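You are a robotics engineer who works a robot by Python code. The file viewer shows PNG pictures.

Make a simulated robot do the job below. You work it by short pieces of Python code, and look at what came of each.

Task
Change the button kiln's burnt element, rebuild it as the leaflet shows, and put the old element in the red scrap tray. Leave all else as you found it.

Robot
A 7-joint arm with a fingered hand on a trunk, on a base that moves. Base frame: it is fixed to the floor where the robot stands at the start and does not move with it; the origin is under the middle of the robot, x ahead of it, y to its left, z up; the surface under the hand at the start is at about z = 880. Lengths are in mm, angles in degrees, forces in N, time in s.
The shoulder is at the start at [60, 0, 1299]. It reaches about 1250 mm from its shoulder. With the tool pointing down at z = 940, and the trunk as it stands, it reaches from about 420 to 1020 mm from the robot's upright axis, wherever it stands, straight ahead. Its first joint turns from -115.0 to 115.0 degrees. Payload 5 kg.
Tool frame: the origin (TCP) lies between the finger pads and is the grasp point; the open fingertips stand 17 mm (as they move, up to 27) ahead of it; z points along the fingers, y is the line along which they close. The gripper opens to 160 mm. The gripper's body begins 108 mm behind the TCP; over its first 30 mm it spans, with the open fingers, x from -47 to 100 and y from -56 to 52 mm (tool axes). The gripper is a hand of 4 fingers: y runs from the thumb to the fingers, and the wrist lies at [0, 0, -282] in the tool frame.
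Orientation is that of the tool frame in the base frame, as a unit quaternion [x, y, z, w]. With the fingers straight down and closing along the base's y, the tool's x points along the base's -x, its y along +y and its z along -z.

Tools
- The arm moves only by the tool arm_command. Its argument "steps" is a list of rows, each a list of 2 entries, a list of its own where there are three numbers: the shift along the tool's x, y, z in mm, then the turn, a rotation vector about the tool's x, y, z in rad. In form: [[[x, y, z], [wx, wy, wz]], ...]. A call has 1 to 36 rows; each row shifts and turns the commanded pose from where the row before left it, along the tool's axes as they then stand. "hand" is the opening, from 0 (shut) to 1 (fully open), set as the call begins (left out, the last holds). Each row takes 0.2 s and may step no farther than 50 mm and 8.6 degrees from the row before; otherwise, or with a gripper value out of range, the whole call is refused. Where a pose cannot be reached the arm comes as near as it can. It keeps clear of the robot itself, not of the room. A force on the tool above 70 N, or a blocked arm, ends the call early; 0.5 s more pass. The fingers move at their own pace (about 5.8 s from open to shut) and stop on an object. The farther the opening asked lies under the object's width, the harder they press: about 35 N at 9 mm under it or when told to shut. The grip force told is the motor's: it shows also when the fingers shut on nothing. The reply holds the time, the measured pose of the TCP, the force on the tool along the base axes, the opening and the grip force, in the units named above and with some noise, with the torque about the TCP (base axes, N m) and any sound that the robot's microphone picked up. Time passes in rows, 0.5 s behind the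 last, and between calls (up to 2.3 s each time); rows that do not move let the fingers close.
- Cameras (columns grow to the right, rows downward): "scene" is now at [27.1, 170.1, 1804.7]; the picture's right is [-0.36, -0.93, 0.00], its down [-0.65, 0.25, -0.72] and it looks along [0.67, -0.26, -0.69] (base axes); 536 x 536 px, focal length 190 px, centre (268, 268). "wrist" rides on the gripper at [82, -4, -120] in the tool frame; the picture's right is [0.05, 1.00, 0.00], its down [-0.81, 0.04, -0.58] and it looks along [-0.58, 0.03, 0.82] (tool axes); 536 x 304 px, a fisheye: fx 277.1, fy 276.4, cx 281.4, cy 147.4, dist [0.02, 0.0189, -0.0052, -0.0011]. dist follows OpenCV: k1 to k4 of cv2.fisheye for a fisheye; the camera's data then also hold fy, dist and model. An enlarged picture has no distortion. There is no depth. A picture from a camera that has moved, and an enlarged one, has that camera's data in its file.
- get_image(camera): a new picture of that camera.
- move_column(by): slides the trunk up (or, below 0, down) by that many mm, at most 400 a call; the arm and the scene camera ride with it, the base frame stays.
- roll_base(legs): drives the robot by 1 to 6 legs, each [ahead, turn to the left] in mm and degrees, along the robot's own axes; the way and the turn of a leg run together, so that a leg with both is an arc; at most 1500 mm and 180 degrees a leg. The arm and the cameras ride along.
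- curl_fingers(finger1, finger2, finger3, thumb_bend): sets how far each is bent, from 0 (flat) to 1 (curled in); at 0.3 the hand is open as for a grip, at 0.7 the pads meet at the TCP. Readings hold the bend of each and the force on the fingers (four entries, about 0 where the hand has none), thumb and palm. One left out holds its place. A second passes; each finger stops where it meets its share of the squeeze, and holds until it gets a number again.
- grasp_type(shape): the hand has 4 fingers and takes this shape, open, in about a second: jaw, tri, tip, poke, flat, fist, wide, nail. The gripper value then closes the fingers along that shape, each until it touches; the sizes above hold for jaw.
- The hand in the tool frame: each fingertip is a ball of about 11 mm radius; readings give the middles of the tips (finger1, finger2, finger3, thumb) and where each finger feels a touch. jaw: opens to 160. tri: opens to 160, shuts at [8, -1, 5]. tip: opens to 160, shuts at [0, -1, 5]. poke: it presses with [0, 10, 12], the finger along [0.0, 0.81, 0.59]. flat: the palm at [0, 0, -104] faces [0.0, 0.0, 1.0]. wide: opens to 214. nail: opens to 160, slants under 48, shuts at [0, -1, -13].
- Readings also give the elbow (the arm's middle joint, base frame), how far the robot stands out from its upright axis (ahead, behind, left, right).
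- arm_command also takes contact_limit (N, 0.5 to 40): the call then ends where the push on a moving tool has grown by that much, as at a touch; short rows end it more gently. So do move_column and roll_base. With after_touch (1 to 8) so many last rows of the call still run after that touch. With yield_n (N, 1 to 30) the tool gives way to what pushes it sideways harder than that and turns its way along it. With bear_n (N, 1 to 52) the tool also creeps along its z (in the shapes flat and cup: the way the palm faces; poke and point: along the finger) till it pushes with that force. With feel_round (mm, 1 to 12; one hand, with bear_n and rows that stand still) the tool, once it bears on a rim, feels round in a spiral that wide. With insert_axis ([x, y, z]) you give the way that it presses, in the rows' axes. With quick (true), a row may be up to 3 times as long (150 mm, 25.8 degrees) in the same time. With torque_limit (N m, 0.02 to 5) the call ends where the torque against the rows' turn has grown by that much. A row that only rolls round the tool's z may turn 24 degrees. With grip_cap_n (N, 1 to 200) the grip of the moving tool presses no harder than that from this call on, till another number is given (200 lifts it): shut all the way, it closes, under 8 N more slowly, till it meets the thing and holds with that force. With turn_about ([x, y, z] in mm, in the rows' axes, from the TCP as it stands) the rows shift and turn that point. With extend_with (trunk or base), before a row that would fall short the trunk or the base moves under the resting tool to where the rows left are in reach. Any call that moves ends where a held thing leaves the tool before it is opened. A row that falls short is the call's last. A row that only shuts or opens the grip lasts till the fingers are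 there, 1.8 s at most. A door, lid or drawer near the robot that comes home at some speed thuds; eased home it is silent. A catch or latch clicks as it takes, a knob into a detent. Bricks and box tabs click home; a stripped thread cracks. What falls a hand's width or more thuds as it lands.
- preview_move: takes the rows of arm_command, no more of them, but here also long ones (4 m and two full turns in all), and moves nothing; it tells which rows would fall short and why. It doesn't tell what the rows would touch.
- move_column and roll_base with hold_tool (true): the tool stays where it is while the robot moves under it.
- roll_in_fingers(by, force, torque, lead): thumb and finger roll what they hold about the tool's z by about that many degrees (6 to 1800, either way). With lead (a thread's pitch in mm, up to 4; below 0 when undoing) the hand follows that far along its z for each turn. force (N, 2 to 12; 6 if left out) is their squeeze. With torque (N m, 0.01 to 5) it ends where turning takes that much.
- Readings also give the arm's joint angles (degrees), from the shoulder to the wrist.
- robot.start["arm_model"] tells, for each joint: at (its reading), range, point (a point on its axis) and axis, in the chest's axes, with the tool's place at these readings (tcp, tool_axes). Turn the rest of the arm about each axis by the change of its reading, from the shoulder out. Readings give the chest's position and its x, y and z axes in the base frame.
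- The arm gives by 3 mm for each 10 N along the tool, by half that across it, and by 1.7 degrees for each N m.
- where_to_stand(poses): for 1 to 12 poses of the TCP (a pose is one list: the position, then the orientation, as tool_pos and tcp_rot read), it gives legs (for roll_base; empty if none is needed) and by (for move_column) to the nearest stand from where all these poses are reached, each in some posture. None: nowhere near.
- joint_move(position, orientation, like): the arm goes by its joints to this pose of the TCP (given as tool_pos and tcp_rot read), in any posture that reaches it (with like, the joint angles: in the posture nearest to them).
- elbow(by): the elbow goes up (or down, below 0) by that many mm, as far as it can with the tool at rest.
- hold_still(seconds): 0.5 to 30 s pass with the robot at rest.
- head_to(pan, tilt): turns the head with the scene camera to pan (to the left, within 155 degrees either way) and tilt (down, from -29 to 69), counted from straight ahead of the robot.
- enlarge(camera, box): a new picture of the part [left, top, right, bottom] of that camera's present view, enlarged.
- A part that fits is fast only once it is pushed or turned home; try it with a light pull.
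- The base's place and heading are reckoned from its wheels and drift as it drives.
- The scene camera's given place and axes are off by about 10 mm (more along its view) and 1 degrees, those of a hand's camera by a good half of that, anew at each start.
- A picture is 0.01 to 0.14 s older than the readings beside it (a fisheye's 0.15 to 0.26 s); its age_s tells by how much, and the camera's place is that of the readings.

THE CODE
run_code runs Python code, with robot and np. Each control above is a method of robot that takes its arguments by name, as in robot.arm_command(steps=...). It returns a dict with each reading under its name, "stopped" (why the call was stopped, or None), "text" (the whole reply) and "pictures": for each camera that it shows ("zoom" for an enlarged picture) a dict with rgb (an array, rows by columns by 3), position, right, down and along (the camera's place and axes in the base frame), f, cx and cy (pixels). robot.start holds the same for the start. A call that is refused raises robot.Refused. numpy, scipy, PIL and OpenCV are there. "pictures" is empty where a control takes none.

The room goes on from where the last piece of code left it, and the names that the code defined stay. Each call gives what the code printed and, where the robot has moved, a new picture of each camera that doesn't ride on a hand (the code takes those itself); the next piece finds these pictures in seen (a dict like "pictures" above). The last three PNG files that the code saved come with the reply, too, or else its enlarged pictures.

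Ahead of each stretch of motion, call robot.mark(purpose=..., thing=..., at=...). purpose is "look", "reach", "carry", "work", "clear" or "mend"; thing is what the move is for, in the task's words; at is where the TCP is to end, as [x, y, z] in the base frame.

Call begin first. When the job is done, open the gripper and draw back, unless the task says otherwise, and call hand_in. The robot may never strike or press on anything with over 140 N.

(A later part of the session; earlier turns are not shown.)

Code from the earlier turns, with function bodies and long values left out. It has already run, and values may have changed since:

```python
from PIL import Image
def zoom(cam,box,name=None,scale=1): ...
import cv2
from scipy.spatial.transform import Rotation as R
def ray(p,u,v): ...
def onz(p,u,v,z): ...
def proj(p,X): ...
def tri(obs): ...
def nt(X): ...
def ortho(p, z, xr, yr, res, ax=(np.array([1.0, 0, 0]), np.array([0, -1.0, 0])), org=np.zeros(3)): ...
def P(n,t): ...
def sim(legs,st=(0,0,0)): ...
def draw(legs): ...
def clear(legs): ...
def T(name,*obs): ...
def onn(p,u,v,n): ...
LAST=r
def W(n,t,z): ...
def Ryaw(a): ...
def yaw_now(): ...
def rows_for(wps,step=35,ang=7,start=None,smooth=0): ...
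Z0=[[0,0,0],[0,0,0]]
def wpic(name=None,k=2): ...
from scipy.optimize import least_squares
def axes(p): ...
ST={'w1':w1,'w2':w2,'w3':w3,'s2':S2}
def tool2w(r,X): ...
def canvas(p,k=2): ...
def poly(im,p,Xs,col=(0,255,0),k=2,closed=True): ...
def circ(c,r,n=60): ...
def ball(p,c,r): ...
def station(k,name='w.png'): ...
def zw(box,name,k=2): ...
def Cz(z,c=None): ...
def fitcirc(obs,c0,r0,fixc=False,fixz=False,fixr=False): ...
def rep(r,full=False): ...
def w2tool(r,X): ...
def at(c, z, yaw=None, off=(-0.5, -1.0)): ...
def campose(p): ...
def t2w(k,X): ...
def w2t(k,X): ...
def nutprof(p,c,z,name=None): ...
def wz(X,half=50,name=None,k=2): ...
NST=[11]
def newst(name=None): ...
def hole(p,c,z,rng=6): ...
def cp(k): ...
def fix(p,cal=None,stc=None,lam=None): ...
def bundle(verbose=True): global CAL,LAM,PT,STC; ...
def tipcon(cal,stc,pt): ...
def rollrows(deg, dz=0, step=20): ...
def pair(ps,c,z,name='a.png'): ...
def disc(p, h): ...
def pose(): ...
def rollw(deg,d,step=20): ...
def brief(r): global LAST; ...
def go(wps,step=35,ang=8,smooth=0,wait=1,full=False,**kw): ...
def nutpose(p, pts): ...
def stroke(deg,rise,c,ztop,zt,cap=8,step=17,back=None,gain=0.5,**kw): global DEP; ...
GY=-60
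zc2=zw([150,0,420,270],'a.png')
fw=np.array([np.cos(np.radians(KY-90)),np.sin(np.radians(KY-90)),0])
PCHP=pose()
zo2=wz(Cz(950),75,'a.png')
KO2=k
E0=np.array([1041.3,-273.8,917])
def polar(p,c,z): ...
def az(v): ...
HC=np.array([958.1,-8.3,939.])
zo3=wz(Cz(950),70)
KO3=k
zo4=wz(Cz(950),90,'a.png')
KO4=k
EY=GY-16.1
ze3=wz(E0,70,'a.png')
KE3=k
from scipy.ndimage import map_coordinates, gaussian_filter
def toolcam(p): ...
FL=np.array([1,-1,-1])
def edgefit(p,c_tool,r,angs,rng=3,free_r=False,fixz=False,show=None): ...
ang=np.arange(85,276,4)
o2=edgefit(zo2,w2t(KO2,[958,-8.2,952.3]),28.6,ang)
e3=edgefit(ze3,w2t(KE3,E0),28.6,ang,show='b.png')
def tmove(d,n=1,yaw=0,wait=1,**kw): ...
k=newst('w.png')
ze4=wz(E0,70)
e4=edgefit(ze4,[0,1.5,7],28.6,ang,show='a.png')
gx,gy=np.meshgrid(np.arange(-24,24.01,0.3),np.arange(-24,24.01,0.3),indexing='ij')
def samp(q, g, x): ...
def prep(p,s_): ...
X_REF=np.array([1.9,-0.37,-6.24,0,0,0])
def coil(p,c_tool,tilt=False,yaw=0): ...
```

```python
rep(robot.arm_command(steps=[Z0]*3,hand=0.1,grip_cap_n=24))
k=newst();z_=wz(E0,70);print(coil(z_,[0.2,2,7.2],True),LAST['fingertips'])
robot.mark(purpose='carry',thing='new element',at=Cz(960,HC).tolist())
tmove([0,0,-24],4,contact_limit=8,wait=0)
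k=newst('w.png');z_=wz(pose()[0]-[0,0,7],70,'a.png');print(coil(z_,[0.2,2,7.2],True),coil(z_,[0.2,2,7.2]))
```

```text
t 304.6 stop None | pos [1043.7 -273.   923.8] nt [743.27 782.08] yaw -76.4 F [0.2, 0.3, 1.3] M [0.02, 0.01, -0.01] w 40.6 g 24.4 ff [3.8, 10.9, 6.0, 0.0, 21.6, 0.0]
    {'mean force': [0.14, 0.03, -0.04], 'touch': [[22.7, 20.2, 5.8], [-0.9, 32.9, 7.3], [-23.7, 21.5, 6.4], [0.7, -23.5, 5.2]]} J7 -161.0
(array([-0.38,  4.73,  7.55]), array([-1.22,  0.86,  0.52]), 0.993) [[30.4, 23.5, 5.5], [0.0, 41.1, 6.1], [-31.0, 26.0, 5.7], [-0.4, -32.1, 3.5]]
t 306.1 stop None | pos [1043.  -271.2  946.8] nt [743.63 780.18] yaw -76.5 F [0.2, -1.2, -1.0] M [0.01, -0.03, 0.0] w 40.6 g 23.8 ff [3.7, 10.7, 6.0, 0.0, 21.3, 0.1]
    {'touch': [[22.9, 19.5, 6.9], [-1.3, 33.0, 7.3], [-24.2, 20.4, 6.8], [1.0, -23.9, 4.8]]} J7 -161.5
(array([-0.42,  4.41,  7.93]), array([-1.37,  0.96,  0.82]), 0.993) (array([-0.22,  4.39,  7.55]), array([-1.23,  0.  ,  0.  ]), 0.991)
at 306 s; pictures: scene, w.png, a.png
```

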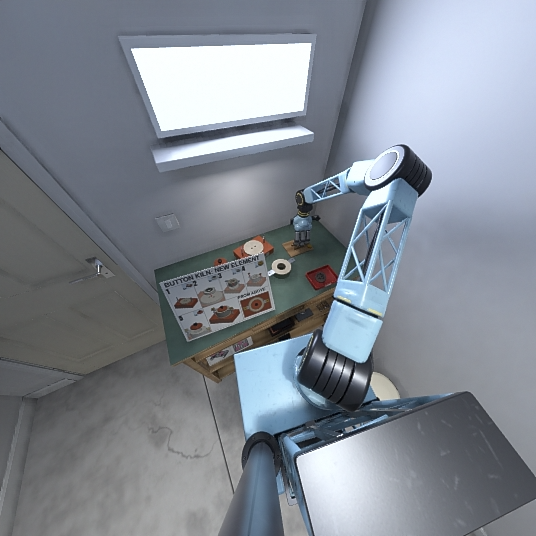

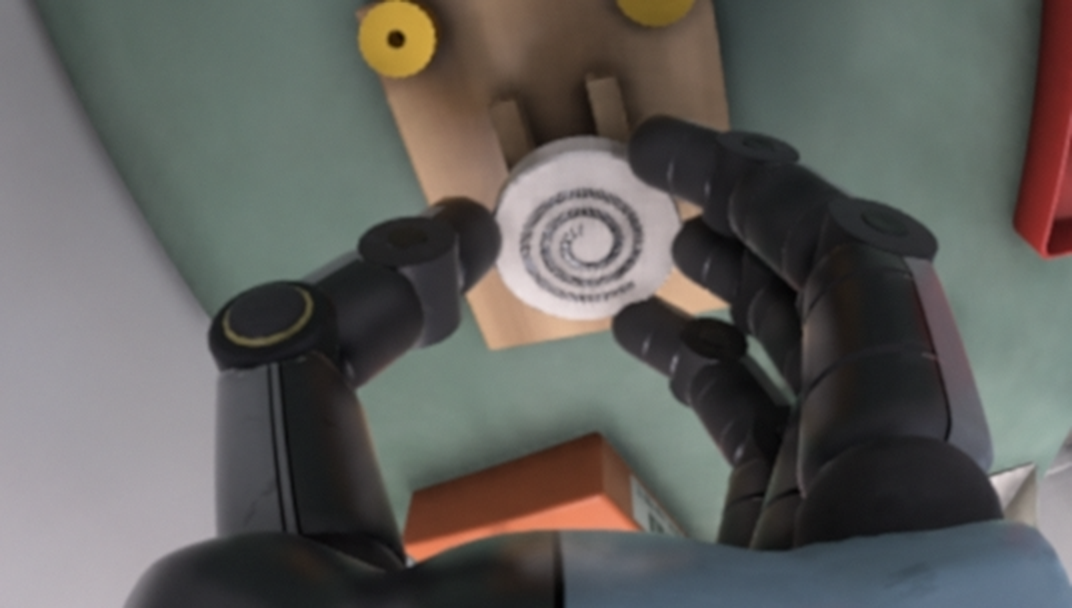

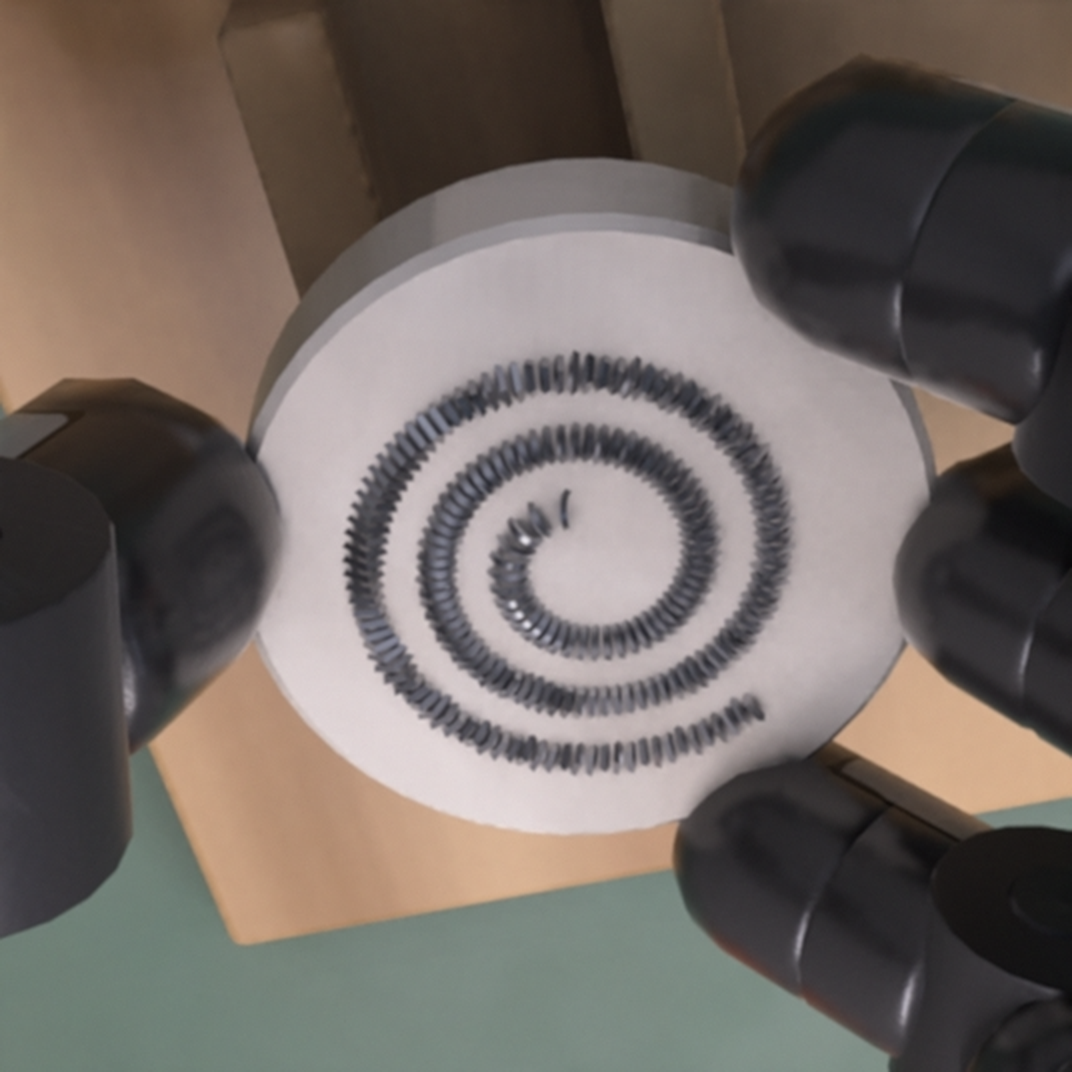

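```python
IY=-58.8;HC=np.array([959.0,-9.0,939.2]);PIN=(-0.55,4.1)
go([(W(745,760,1005),EY+2),(W(770,640,1042),-66),(at(HC,1042,IY,PIN),IY),(at(HC,995,IY,PIN),IY,24),(at(HC,978,IY,PIN),IY,9)],step=35,smooth=1,wait=2)
k=newst('w.png');zi1=wz(Cz(945,HC),100,'a.png');print(pose()[0])
angH=np.r_[np.arange(-25,62,2.5),np.arange(125,178,2.5)]
hr=edgefit(zo4,[2,2.35,19],57.3,angH,show='b.png');print('hearth ref',hr)
hn=edgefit(zi1,w2t(k,HC),57.3,angH,show='a.png');print('hearth now',hn)
z_=wz(pose()[0]-[0,0,7],70);print(coil(z_,[-0.3,4.4,7.7],True))
```

```text
t 309.4 stop None | pos [959.9  -7.5 977.4] nt [811.96 512.24] yaw -58.6 F [-0.5, -0.1, -0.4] M [0.04, -0.02, -0.01] w 40.4 g 24.5 ff [3.9, 10.5, 5.4, 0.0, 20.1, 0.0]
    {'mean force': [0.18, 0.26, -0.9], 'touch': [[23.8, 19.0, 7.1], [-0.5, 33.4, 6.8], [-24.1, 19.4, 7.1], [1.0, -23.6, 6.6]]} J7 -155.8
[961.16  -7.64 977.44]
hearth ref (array([ 1.3 ,  2.42, 19.87]), 0.107, np.float64(57.3))
hearth now (array([-0.46,  2.37, 39.93]), 0.102, np.float64(57.3))
(array([-0.52,  4.24,  8.15]), array([-1.23,  0.57,  0.81]), 0.981)
at 309 s; pictures: scene, w.png, b.png, a.png
```

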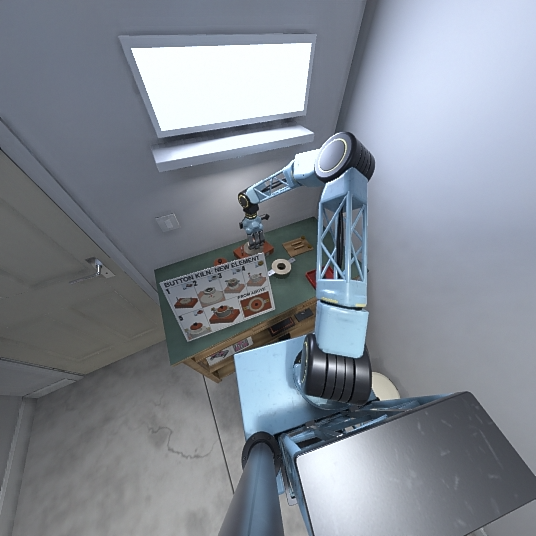

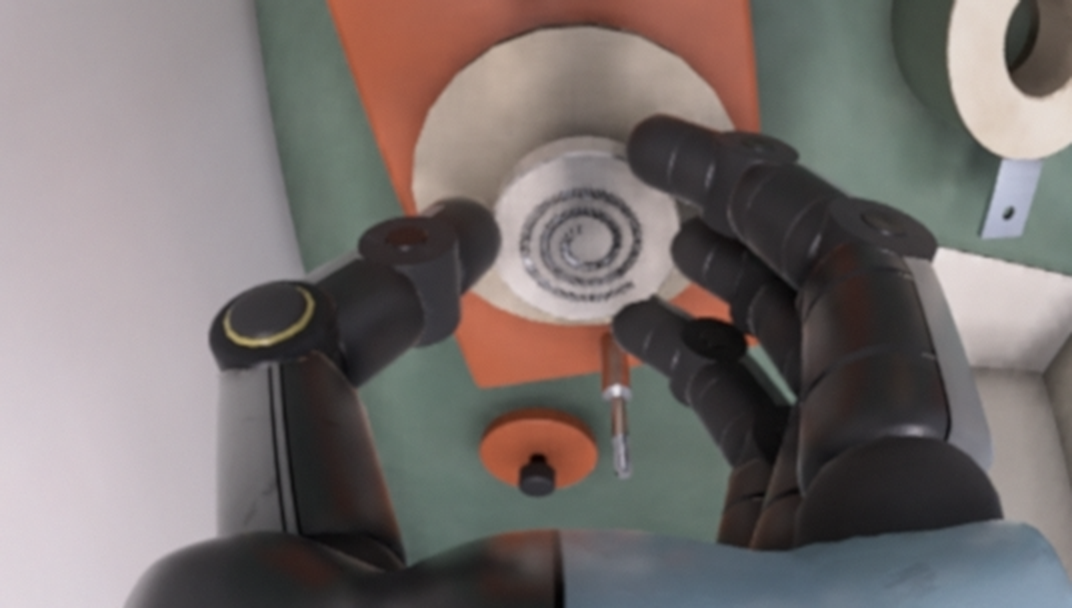

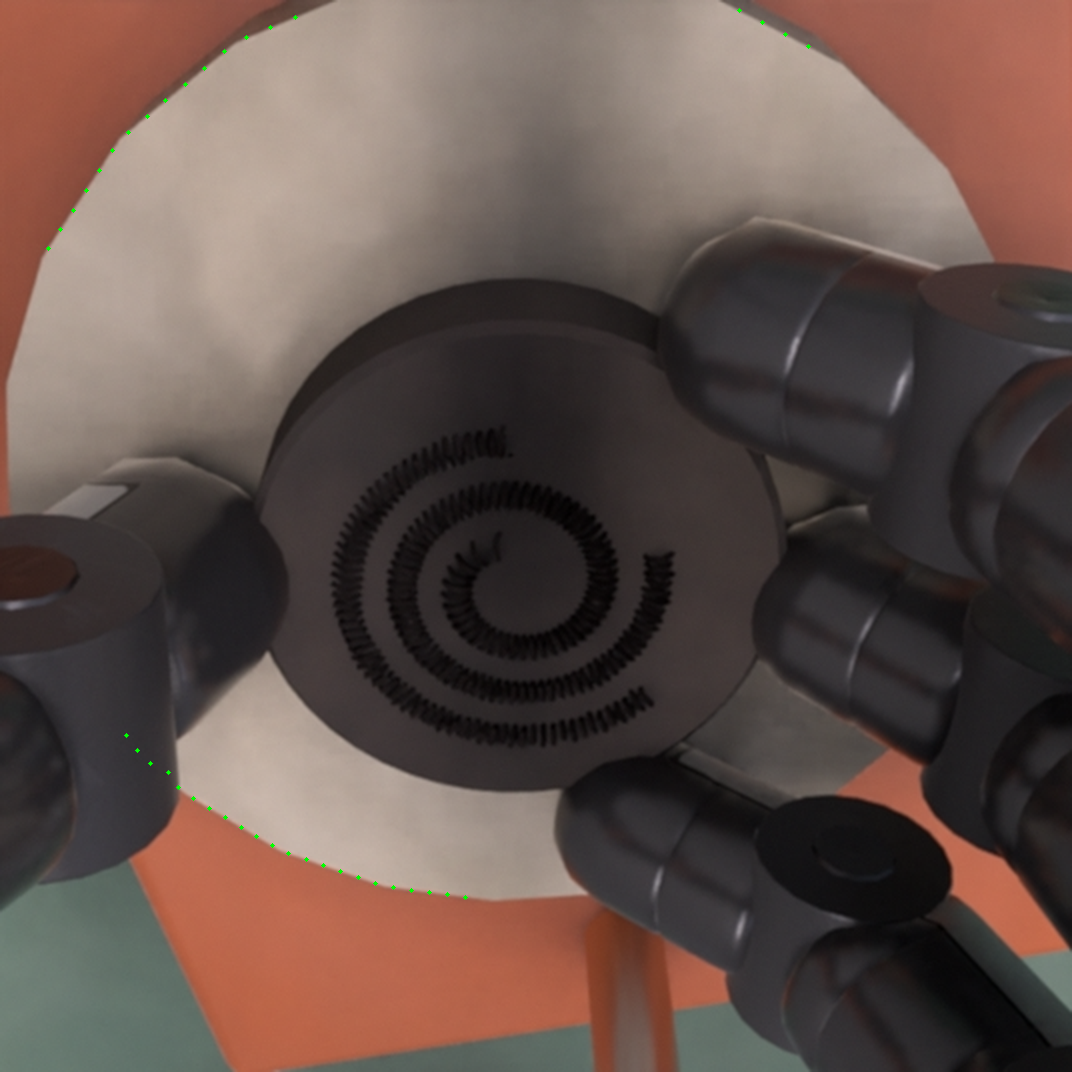

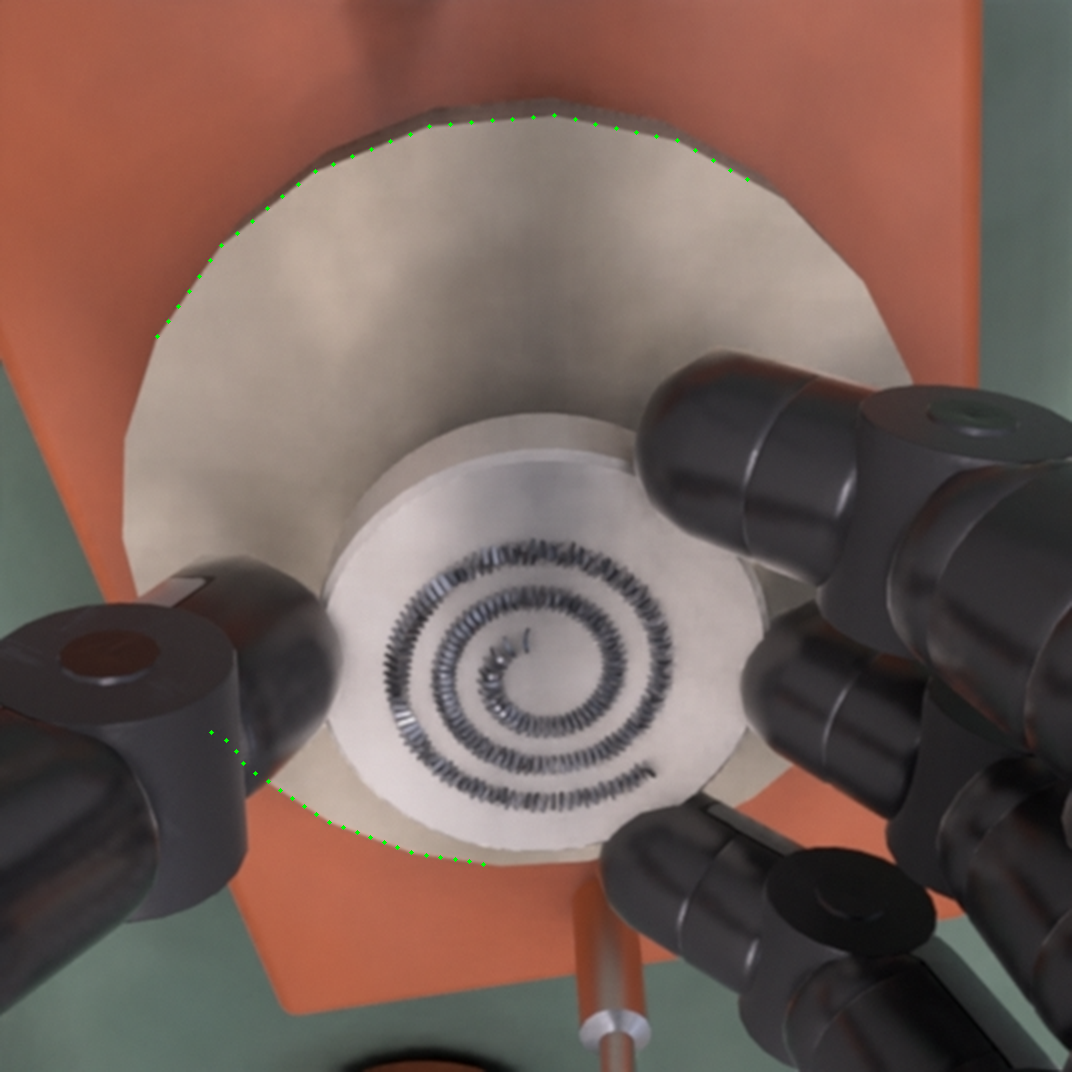

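```python
angH=np.r_[np.arange(-25,62,2.5),np.arange(137,178,2.5)]
def echeck(name='a.png'):
    k=newst();z1=wz(Cz(945,HC),100);hn=edgefit(z1,w2t(k,HC),57.3,angH,show=name)[0]
    z2=wz(pose()[0]-[0,0,7],70);e=coil(z2,[-0.3,4.4,7.7],True)
    err=hn+[0.74,-0.07,-14.06]-e[0]
    print('hearth',hn,'element',e,'to go',err);return err
tmove([1.0,-1.7,3.5],2,wait=2)
err=echeck()
```

```text
t 310.3 stop None | pos [963.7  -9.1 974.9] nt [814.35 515.6 ] yaw -58.6 F [-0.1, 0.1, -0.8] M [0.0, 0.01, 0.0] w 40.4 g 23.6 ff [3.7, 10.4, 5.4, 0.0, 20.0, 0.1]
    {'mean force': [-0.08, -0.34, -0.92], 'touch': [[24.2, 19.1, 7.2], [-0.8, 32.9, 7.2], [-24.6, 19.2, 6.6], [0.8, -23.5, 6.0]]} J7 -155.9
hearth [-2.69  3.24 36.85] element (array([-0.55,  4.23,  8.21]), array([-1.15,  0.51,  0.88]), 0.981) to go [-1.39 -1.07 14.57]
at 310 s; pictures: scene, a.png
```

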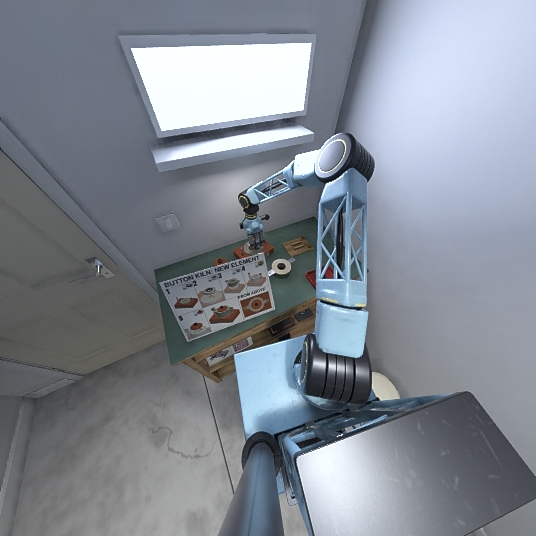

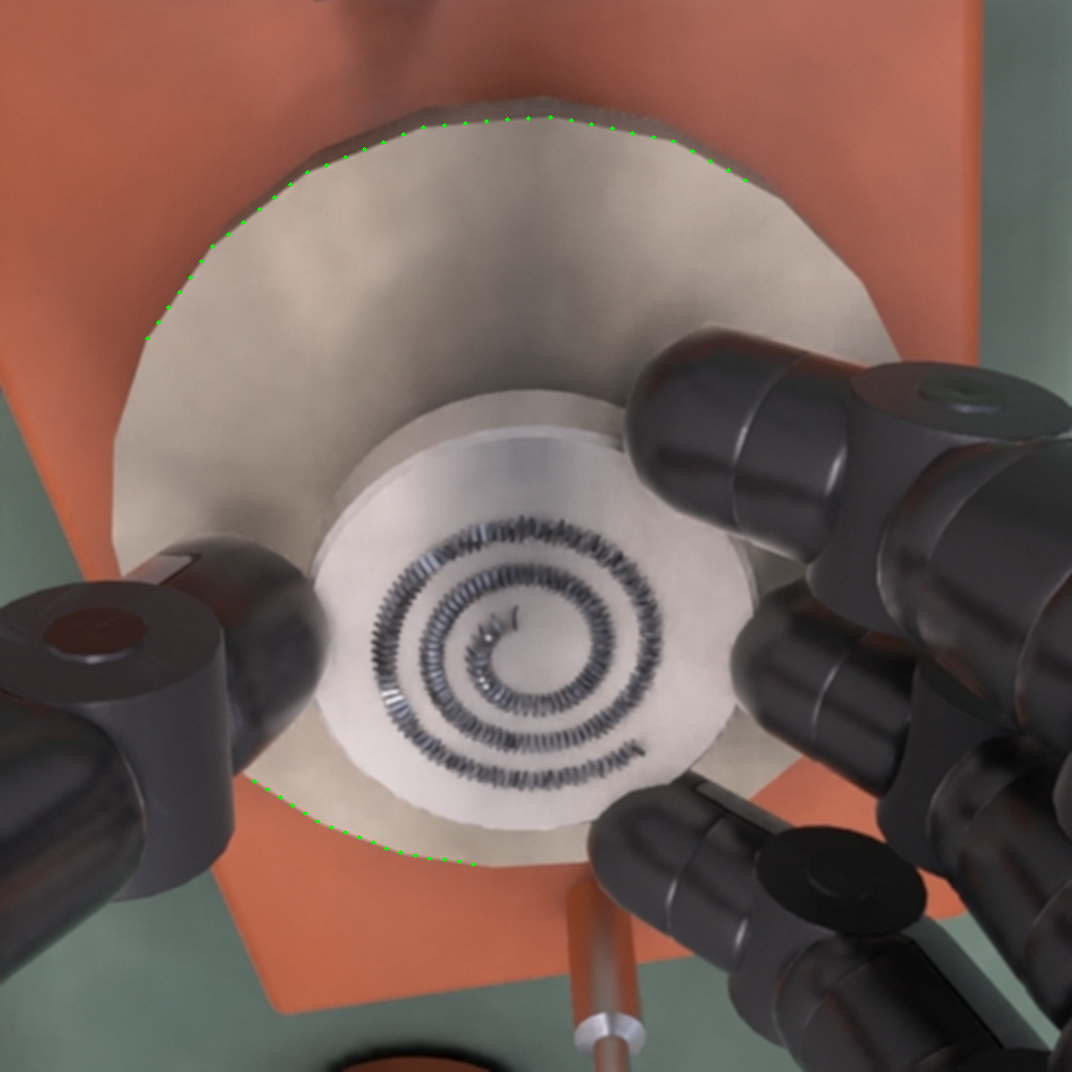

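```python
rep(robot.arm_command(steps=[[[-0.7,-0.8,1.5],[0,0,0]]]+[[[0,0,1.2],[0,0,0]]]*6+[Z0,Z0],contact_limit=3))
err=echeck()
```

```text
t 312.3 stop None | pos [963.2  -7.2 966.3] nt [814.93 513.73] yaw -58.6 F [0.1, -0.8, -0.6] M [-0.01, -0.01, -0.01] w 40.4 g 24.3 ff [3.8, 11.6, 5.3, 0.0, 20.5, 0.0]
    {'mean force': [-0.15, -0.22, -1.08], 'touch': [[23.5, 18.8, 7.3], [-0.8, 33.1, 6.7], [-24.0, 19.9, 7.5], [1.6, -23.3, 6.0]]} J7 -155.6
hearth [-1.83  4.67 28.77] element (array([-0.48,  4.05,  7.88]), array([-1.18, -0.16,  0.79]), 0.978) to go [-0.6   0.55  6.83]
at 312 s; pictures: scene, a.png
```

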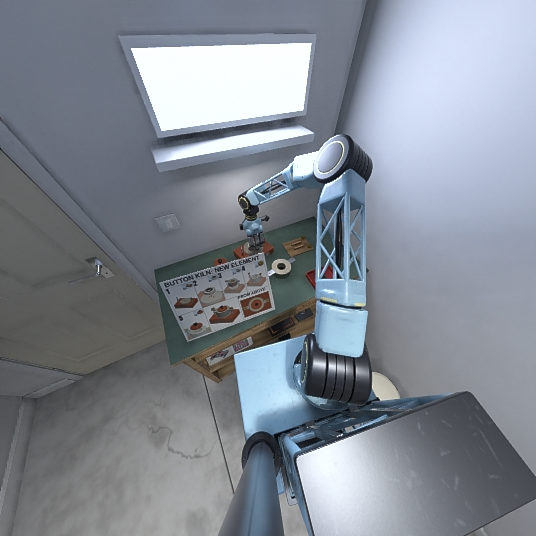

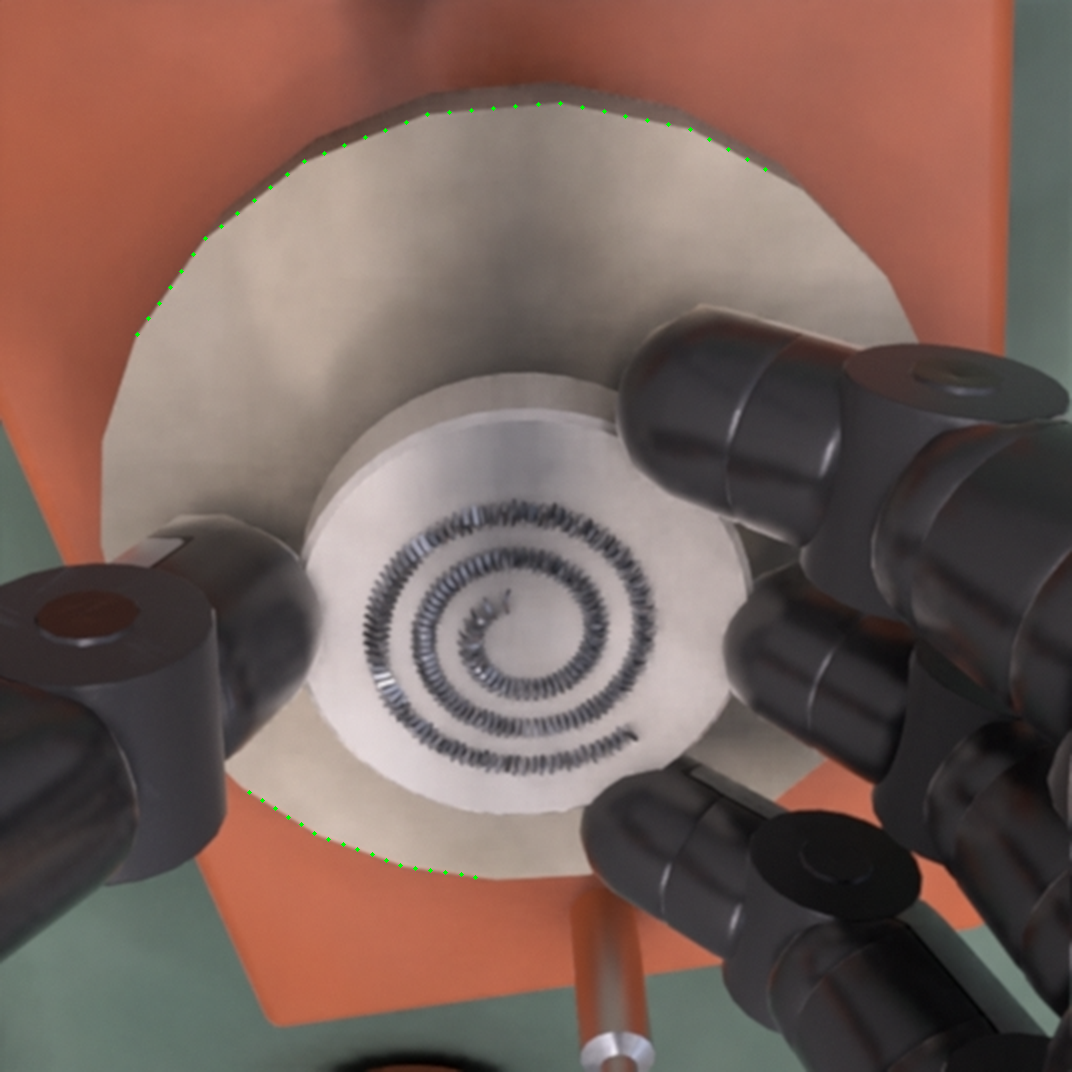

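```python
robot.mark(purpose='work',thing='new element',at=Cz(959,pose()[0]).tolist())
rep(robot.arm_command(steps=[[[-0.2,0.2,1.2],[0,0,0]]]+[[[0,0,1.2],[0,0,0]]]*9+[Z0,Z0],contact_limit=22))
err=echeck()
```

```text
t 314.9 stop None | pos [962.3  -6.6 960. ] nt [814.48 512.74] yaw -58.6 F [-0.7, -1.1, 11.9] M [-0.08, 0.05, 0.03] w 40.3 g 24.1 ff [5.1, 12.4, 6.2, 0.0, 22.5, 0.0]
    {'mean force': [-1.02, -0.76, 11.61], 'touch': [[23.0, 19.9, 5.7], [-1.4, 32.9, 6.3], [-24.3, 20.0, 6.3], [0.7, -22.5, 4.7]], 'heard': 'snap'} J7 -155.3
    ['heard: snap']
hearth [-1.07  4.16 21.21] element (array([-0.54,  4.09,  7.25]), array([-1.21, -0.42, -0.25]), 0.977) to go [ 0.21  0.   -0.11]
at 315 s; pictures: scene, a.png
```

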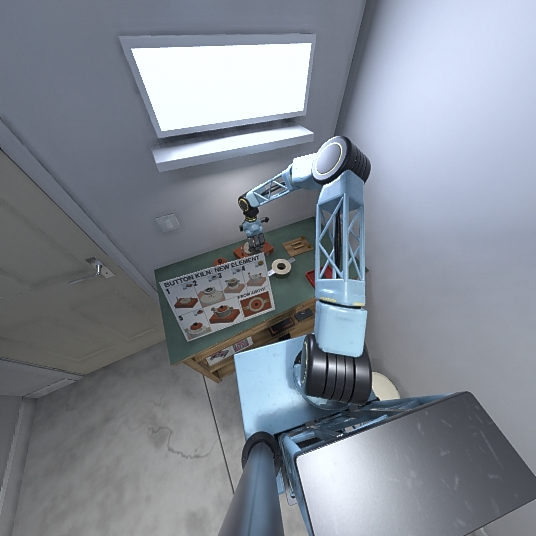

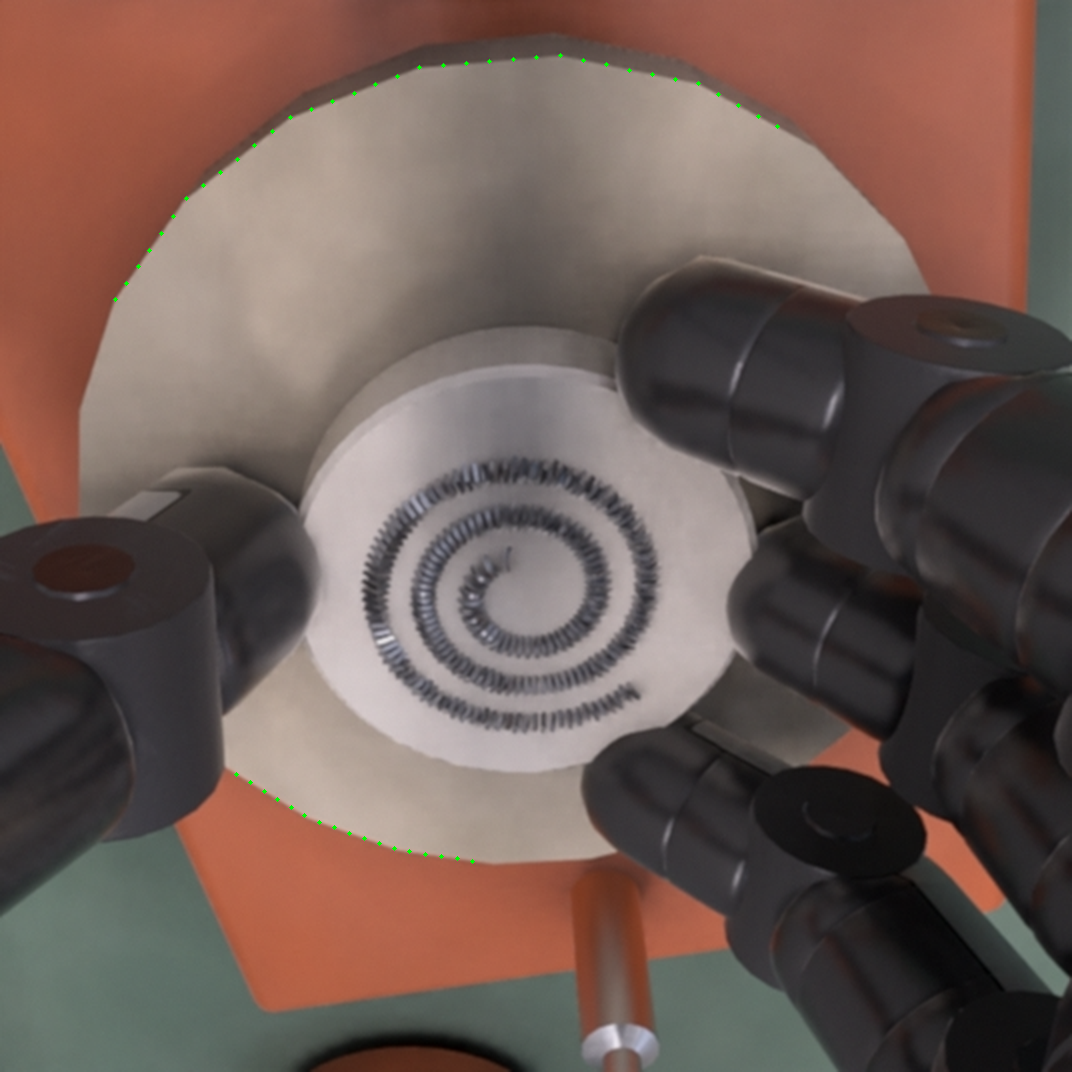

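```python
rep(robot.arm_command(steps=[[[0,0,-1.8],[0,0,0]]]*3+[Z0]*3))
if LAST['mean force'][2]>-1.8:
    rep(robot.arm_command(steps=[[[0,0,-min(1.2,(LAST['mean force'][2]+2.6)*0.4)],[0,0,0]]]+[Z0]*4))
err=echeck()
```

```text
t 316.2 stop None | pos [962.   -7.6 960.4] nt [813.69 513.43] yaw -58.6 F [-0.5, -0.5, 1.2] M [-0.05, 0.01, 0.0] w 40.1 g 24.5 ff [4.7, 11.5, 5.4, 0.1, 20.8, 0.0]
    {'mean force': [-0.32, 0.05, 0.93], 'touch': [[23.3, 18.3, 5.8], [-0.8, 33.1, 5.6], [-24.2, 19.6, 7.1], [0.9, -22.7, 6.1]]} J7 -155.3
t 317.3 stop None | pos [962.   -7.6 960.6] nt [813.69 513.43] yaw -58.6 F [-0.1, -1.1, -2.1] M [-0.01, -0.03, 0.01] w 40.1 g 23.8 ff [4.5, 11.4, 5.3, 0.1, 19.8, 0.0]
    {'mean force': [-0.68, -0.3, -1.99], 'touch': [[22.3, 19.0, 6.3], [-0.8, 33.8, 5.9], [-24.1, 20.6, 7.1], [1.0, -23.1, 5.6]]} J7 -155.3
hearth [-1.05  4.1  21.99] element (array([-0.54,  4.  ,  8.08]), array([-1.29, -0.4 , -0.33]), 0.976) to go [ 0.22  0.03 -0.15]
at 317 s; pictures: scene, a.png
```

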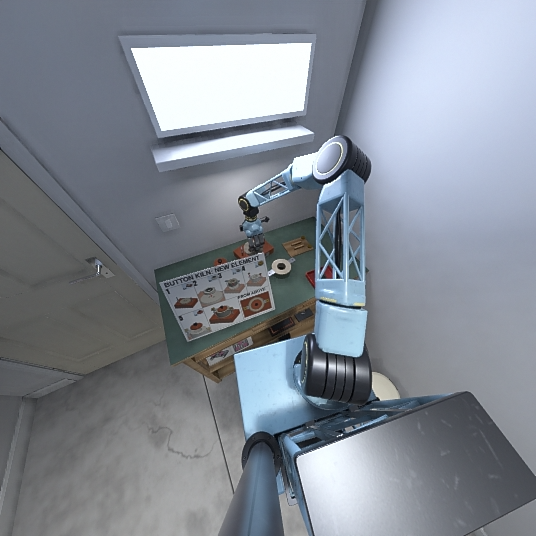

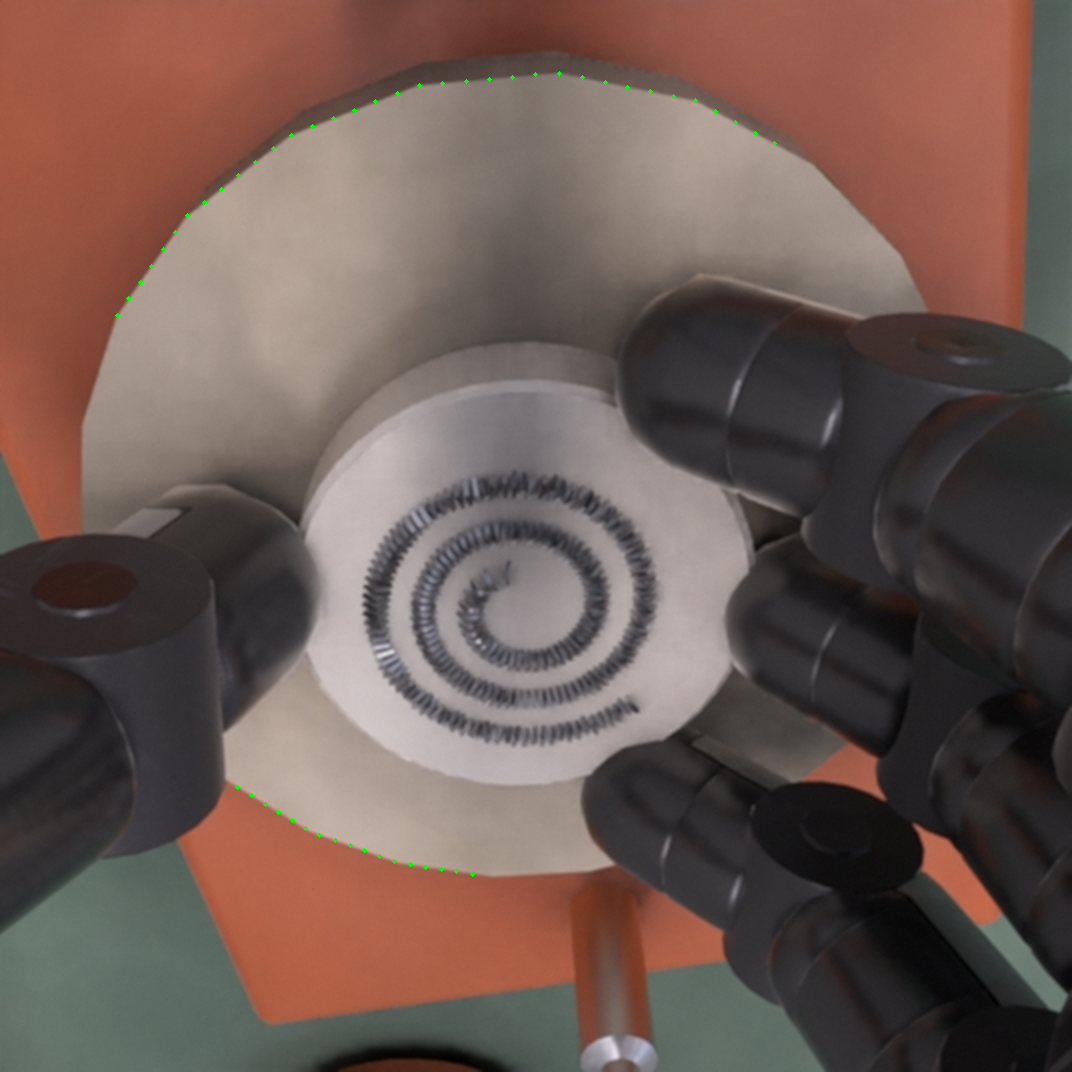

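```python
HC=t2w('w%d'%NST[0],[-0.6,4.1,21.5]);print(HC)
robot.mark(purpose='clear',thing='new element',at=Cz(1020,HC).tolist())
rep(robot.arm_command(steps=[[[0,0,0.5],[0,0,0]],Z0],hand=0.5))
p0=pose()[0];CP0=PCHP[0];CY=az(PCHP[1].apply([1,0,0]))
robot.mark(purpose='reach',thing='kiln chamber',at=CP0.tolist())
go([(Cz(990,p0),None,15),(Cz(1020,p0)+fw*30,GY,20)],hand=0.8,smooth=1)
k=newst('w.png');zk1=zw([130,0,400,270],'a.png');KK1=k
go([(W(690,575,1010),CY),(Cz(975,CP0),CY),(Cz(945,CP0),CY,16)],smooth=1,hand=0.8)
k=newst();zc4=zw([150,0,420,270],'b.png')
```

```text
[959.27  -7.9  938.49]
t 319.4 stop None | pos [962.1  -7.5 960.5] nt [813.83 513.4 ] yaw -58.6 F [0.5, 0.9, 0.8] M [0.0, 0.02, 0.03] w 80.7 g 0.0 ff [0.0, 0.0, 0.0, 0.0, 0.0, 0.0]
    {} J7 -155.3
t 321.1 stop None | pos [ 941.1  -29.4 1019.8] nt [784.44 520.95] yaw -59.9 F [-0.2, 0.5, -0.6] M [0.03, 0.01, 0.02] w 127.9 g 0.0 ff [0.1, 0.0, 0.0, 0.0, 0.0, 0.0]
    {} J7 -155.3
t 323.4 stop None | pos [ 843.1 -177.5  945.2] nt [623.09 595.19] yaw -64.8 F [0.1, -0.5, -0.1] M [-0.01, -0.04, 0.0] w 127.9 g 0.1 ff [0.0, 0.1, 0.0, 0.1, 0.0, 0.0]
    {} J7 -150.3
at 323 s; pictures: scene, w.png, a.png, b.png
```

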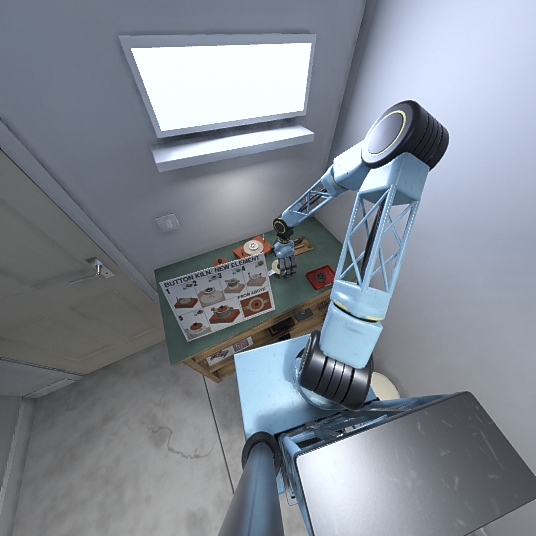

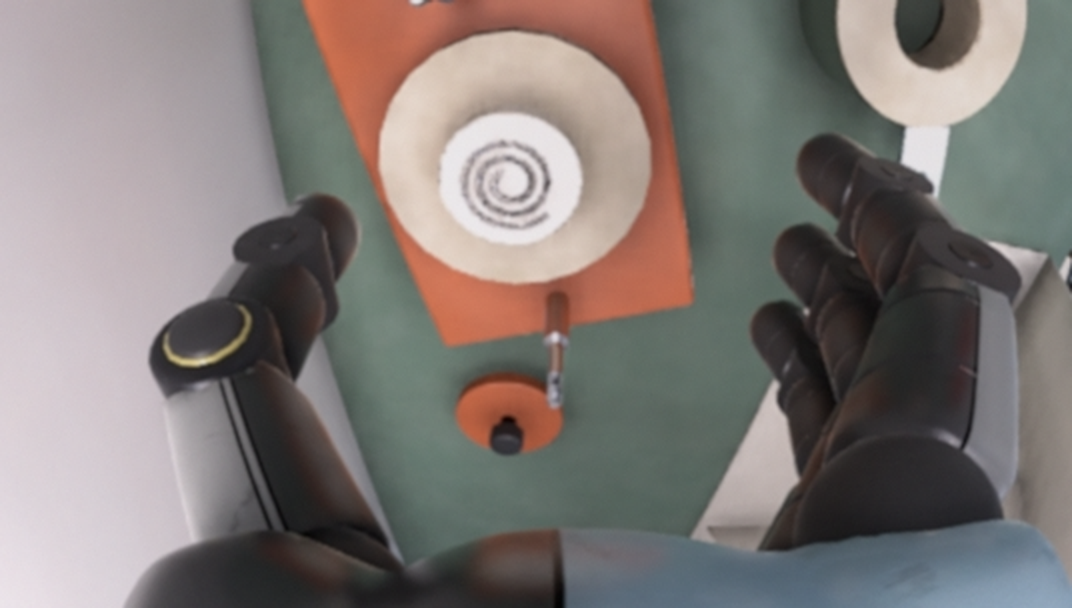

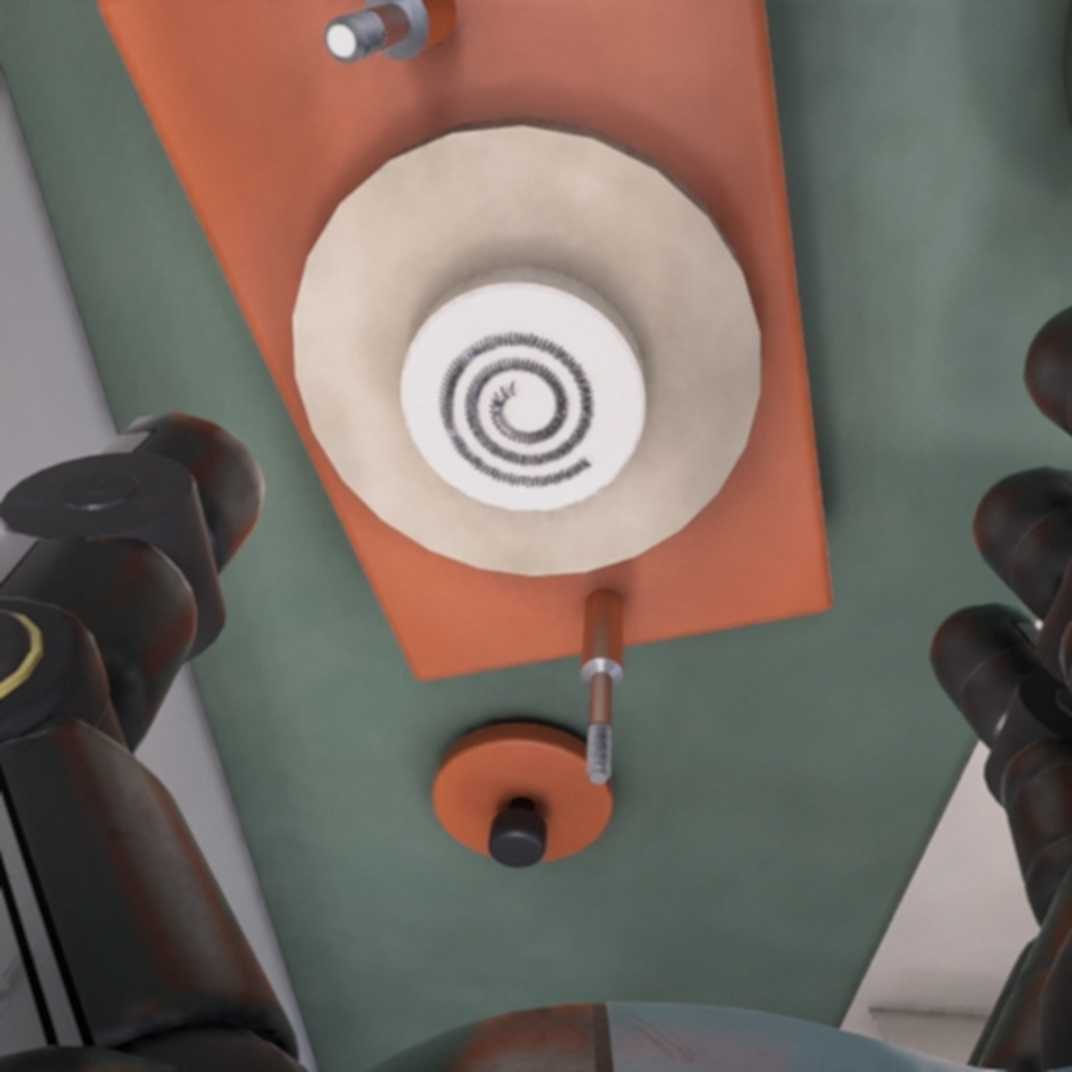

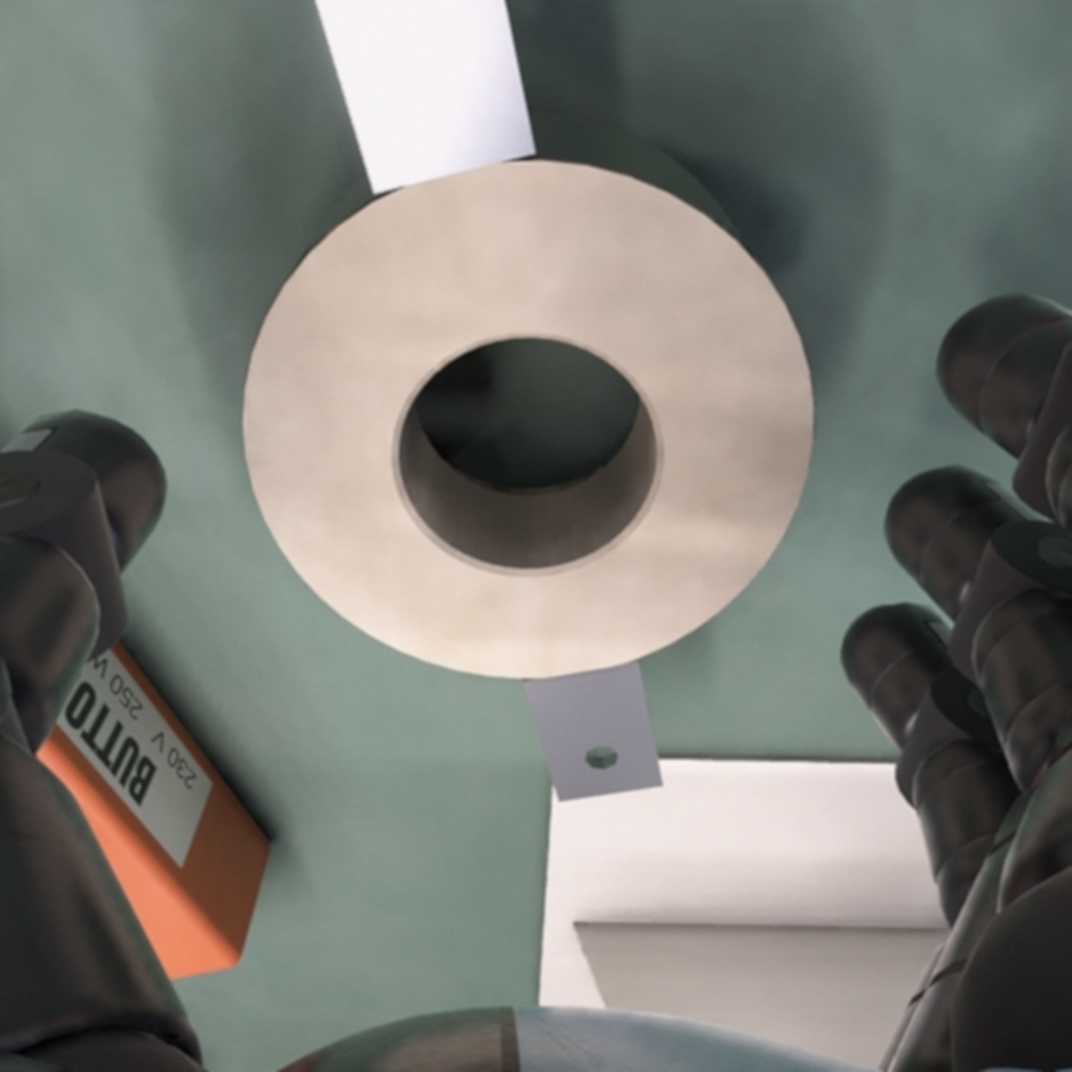

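```python
q=fix(zk1);SR=onz(q,341.5/2,40.5/2,997.2);SL=onz(q,598.5/2,776/2,997.2);print(SL,SR,np.linalg.norm(SR-SL),az(SR-SL),(SL+SR)/2)
MC=np.array([[52,13,0],[52,-13,0],[-52,13,0],[-52,-13,0],[-93,13,0],[-93,-13,0.]])
def pnp(p,M,uv,x0,tilt=True):
    q=toolcam(p);n=6 if tilt else 4;x0=np.array(x0,float)
    def f(y):
        x=np.r_[y,x0[n:]];X=R.from_euler('zxy',x[3:6],degrees=True).apply(M)+x[:3]
        return np.concatenate([proj(q,a)*2-b for a,b in zip(X,uv)])
    s_=least_squares(f,x0[:n]);x=np.r_[s_.x,x0[n:]];return x[:3]*FL,x[3:],round(float(np.abs(s_.fun).max()),1)
print('at removal',pnp(zc2,MC,[(343,250),(535,205),(523,788),(655,769),(564,911),(681,896)],[0,0,10,16,0,0],False))
c4=pnp(zc4,MC,[(373,193),(536,153),(524,681),(639,661),(560,801),(662,785)],[0,0,-20,16,0,0],False);print(c4)
tmove([c4[0][0]-0.5,c4[0][1]+0.3,c4[0][2]+11],2,wait=0,hand=0.77)
rep(robot.arm_command(steps=[Z0]*2,hand=0.45,grip_cap_n=20))
robot.mark(purpose='carry',thing='kiln chamber',at=Cz(974,HC).tolist())
k=newst();zc5=zw([150,0,420,270],'b.png');print(pose()[0])
```

```text
[900.78  46.26 997.2 ] [1015.51  -62.93  997.2 ] 158.38492295687283 -43.58308100140374 [958.15  -8.33 997.2 ]
at removal (array([-0.21, -1.  , -9.42]), array([16.17,  0.  ,  0.  ]), 2.3)
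(array([ 0.15, -1.12, 21.88]), array([16.12,  0.  ,  0.  ]), 2.2)
t 324.3 stop None | pos [ 843.7 -177.2  913.5] nt [623.76 595.25] yaw -64.8 F [-0.4, 0.1, 0.9] M [0.0, 0.01, 0.05] w 122.4 g 0.0 ff [0.1, 0.0, 0.1, 0.0, 0.0, 0.0]
    {} J7 -147.7
t 325.8 stop None | pos [ 843.7 -177.3  913.5] nt [623.71 595.33] yaw -64.7 F [0.3, 1.0, 1.4] M [-0.03, 0.01, -0.01] w 90.9 g 20.1 ff [5.5, 8.2, 6.5, 0.0, 21.1, 0.1]
    {'mean force': [-0.1, 0.18, 0.01], 'touch': [[27.0, 44.2, 6.3], [-0.4, 51.8, 6.1], [-25.1, 45.3, 6.1], [2.0, -54.3, 3.2]]} J7 -147.7
[ 844.6  -176.41  913.08]
at 326 s; pictures: scene, b.png
```

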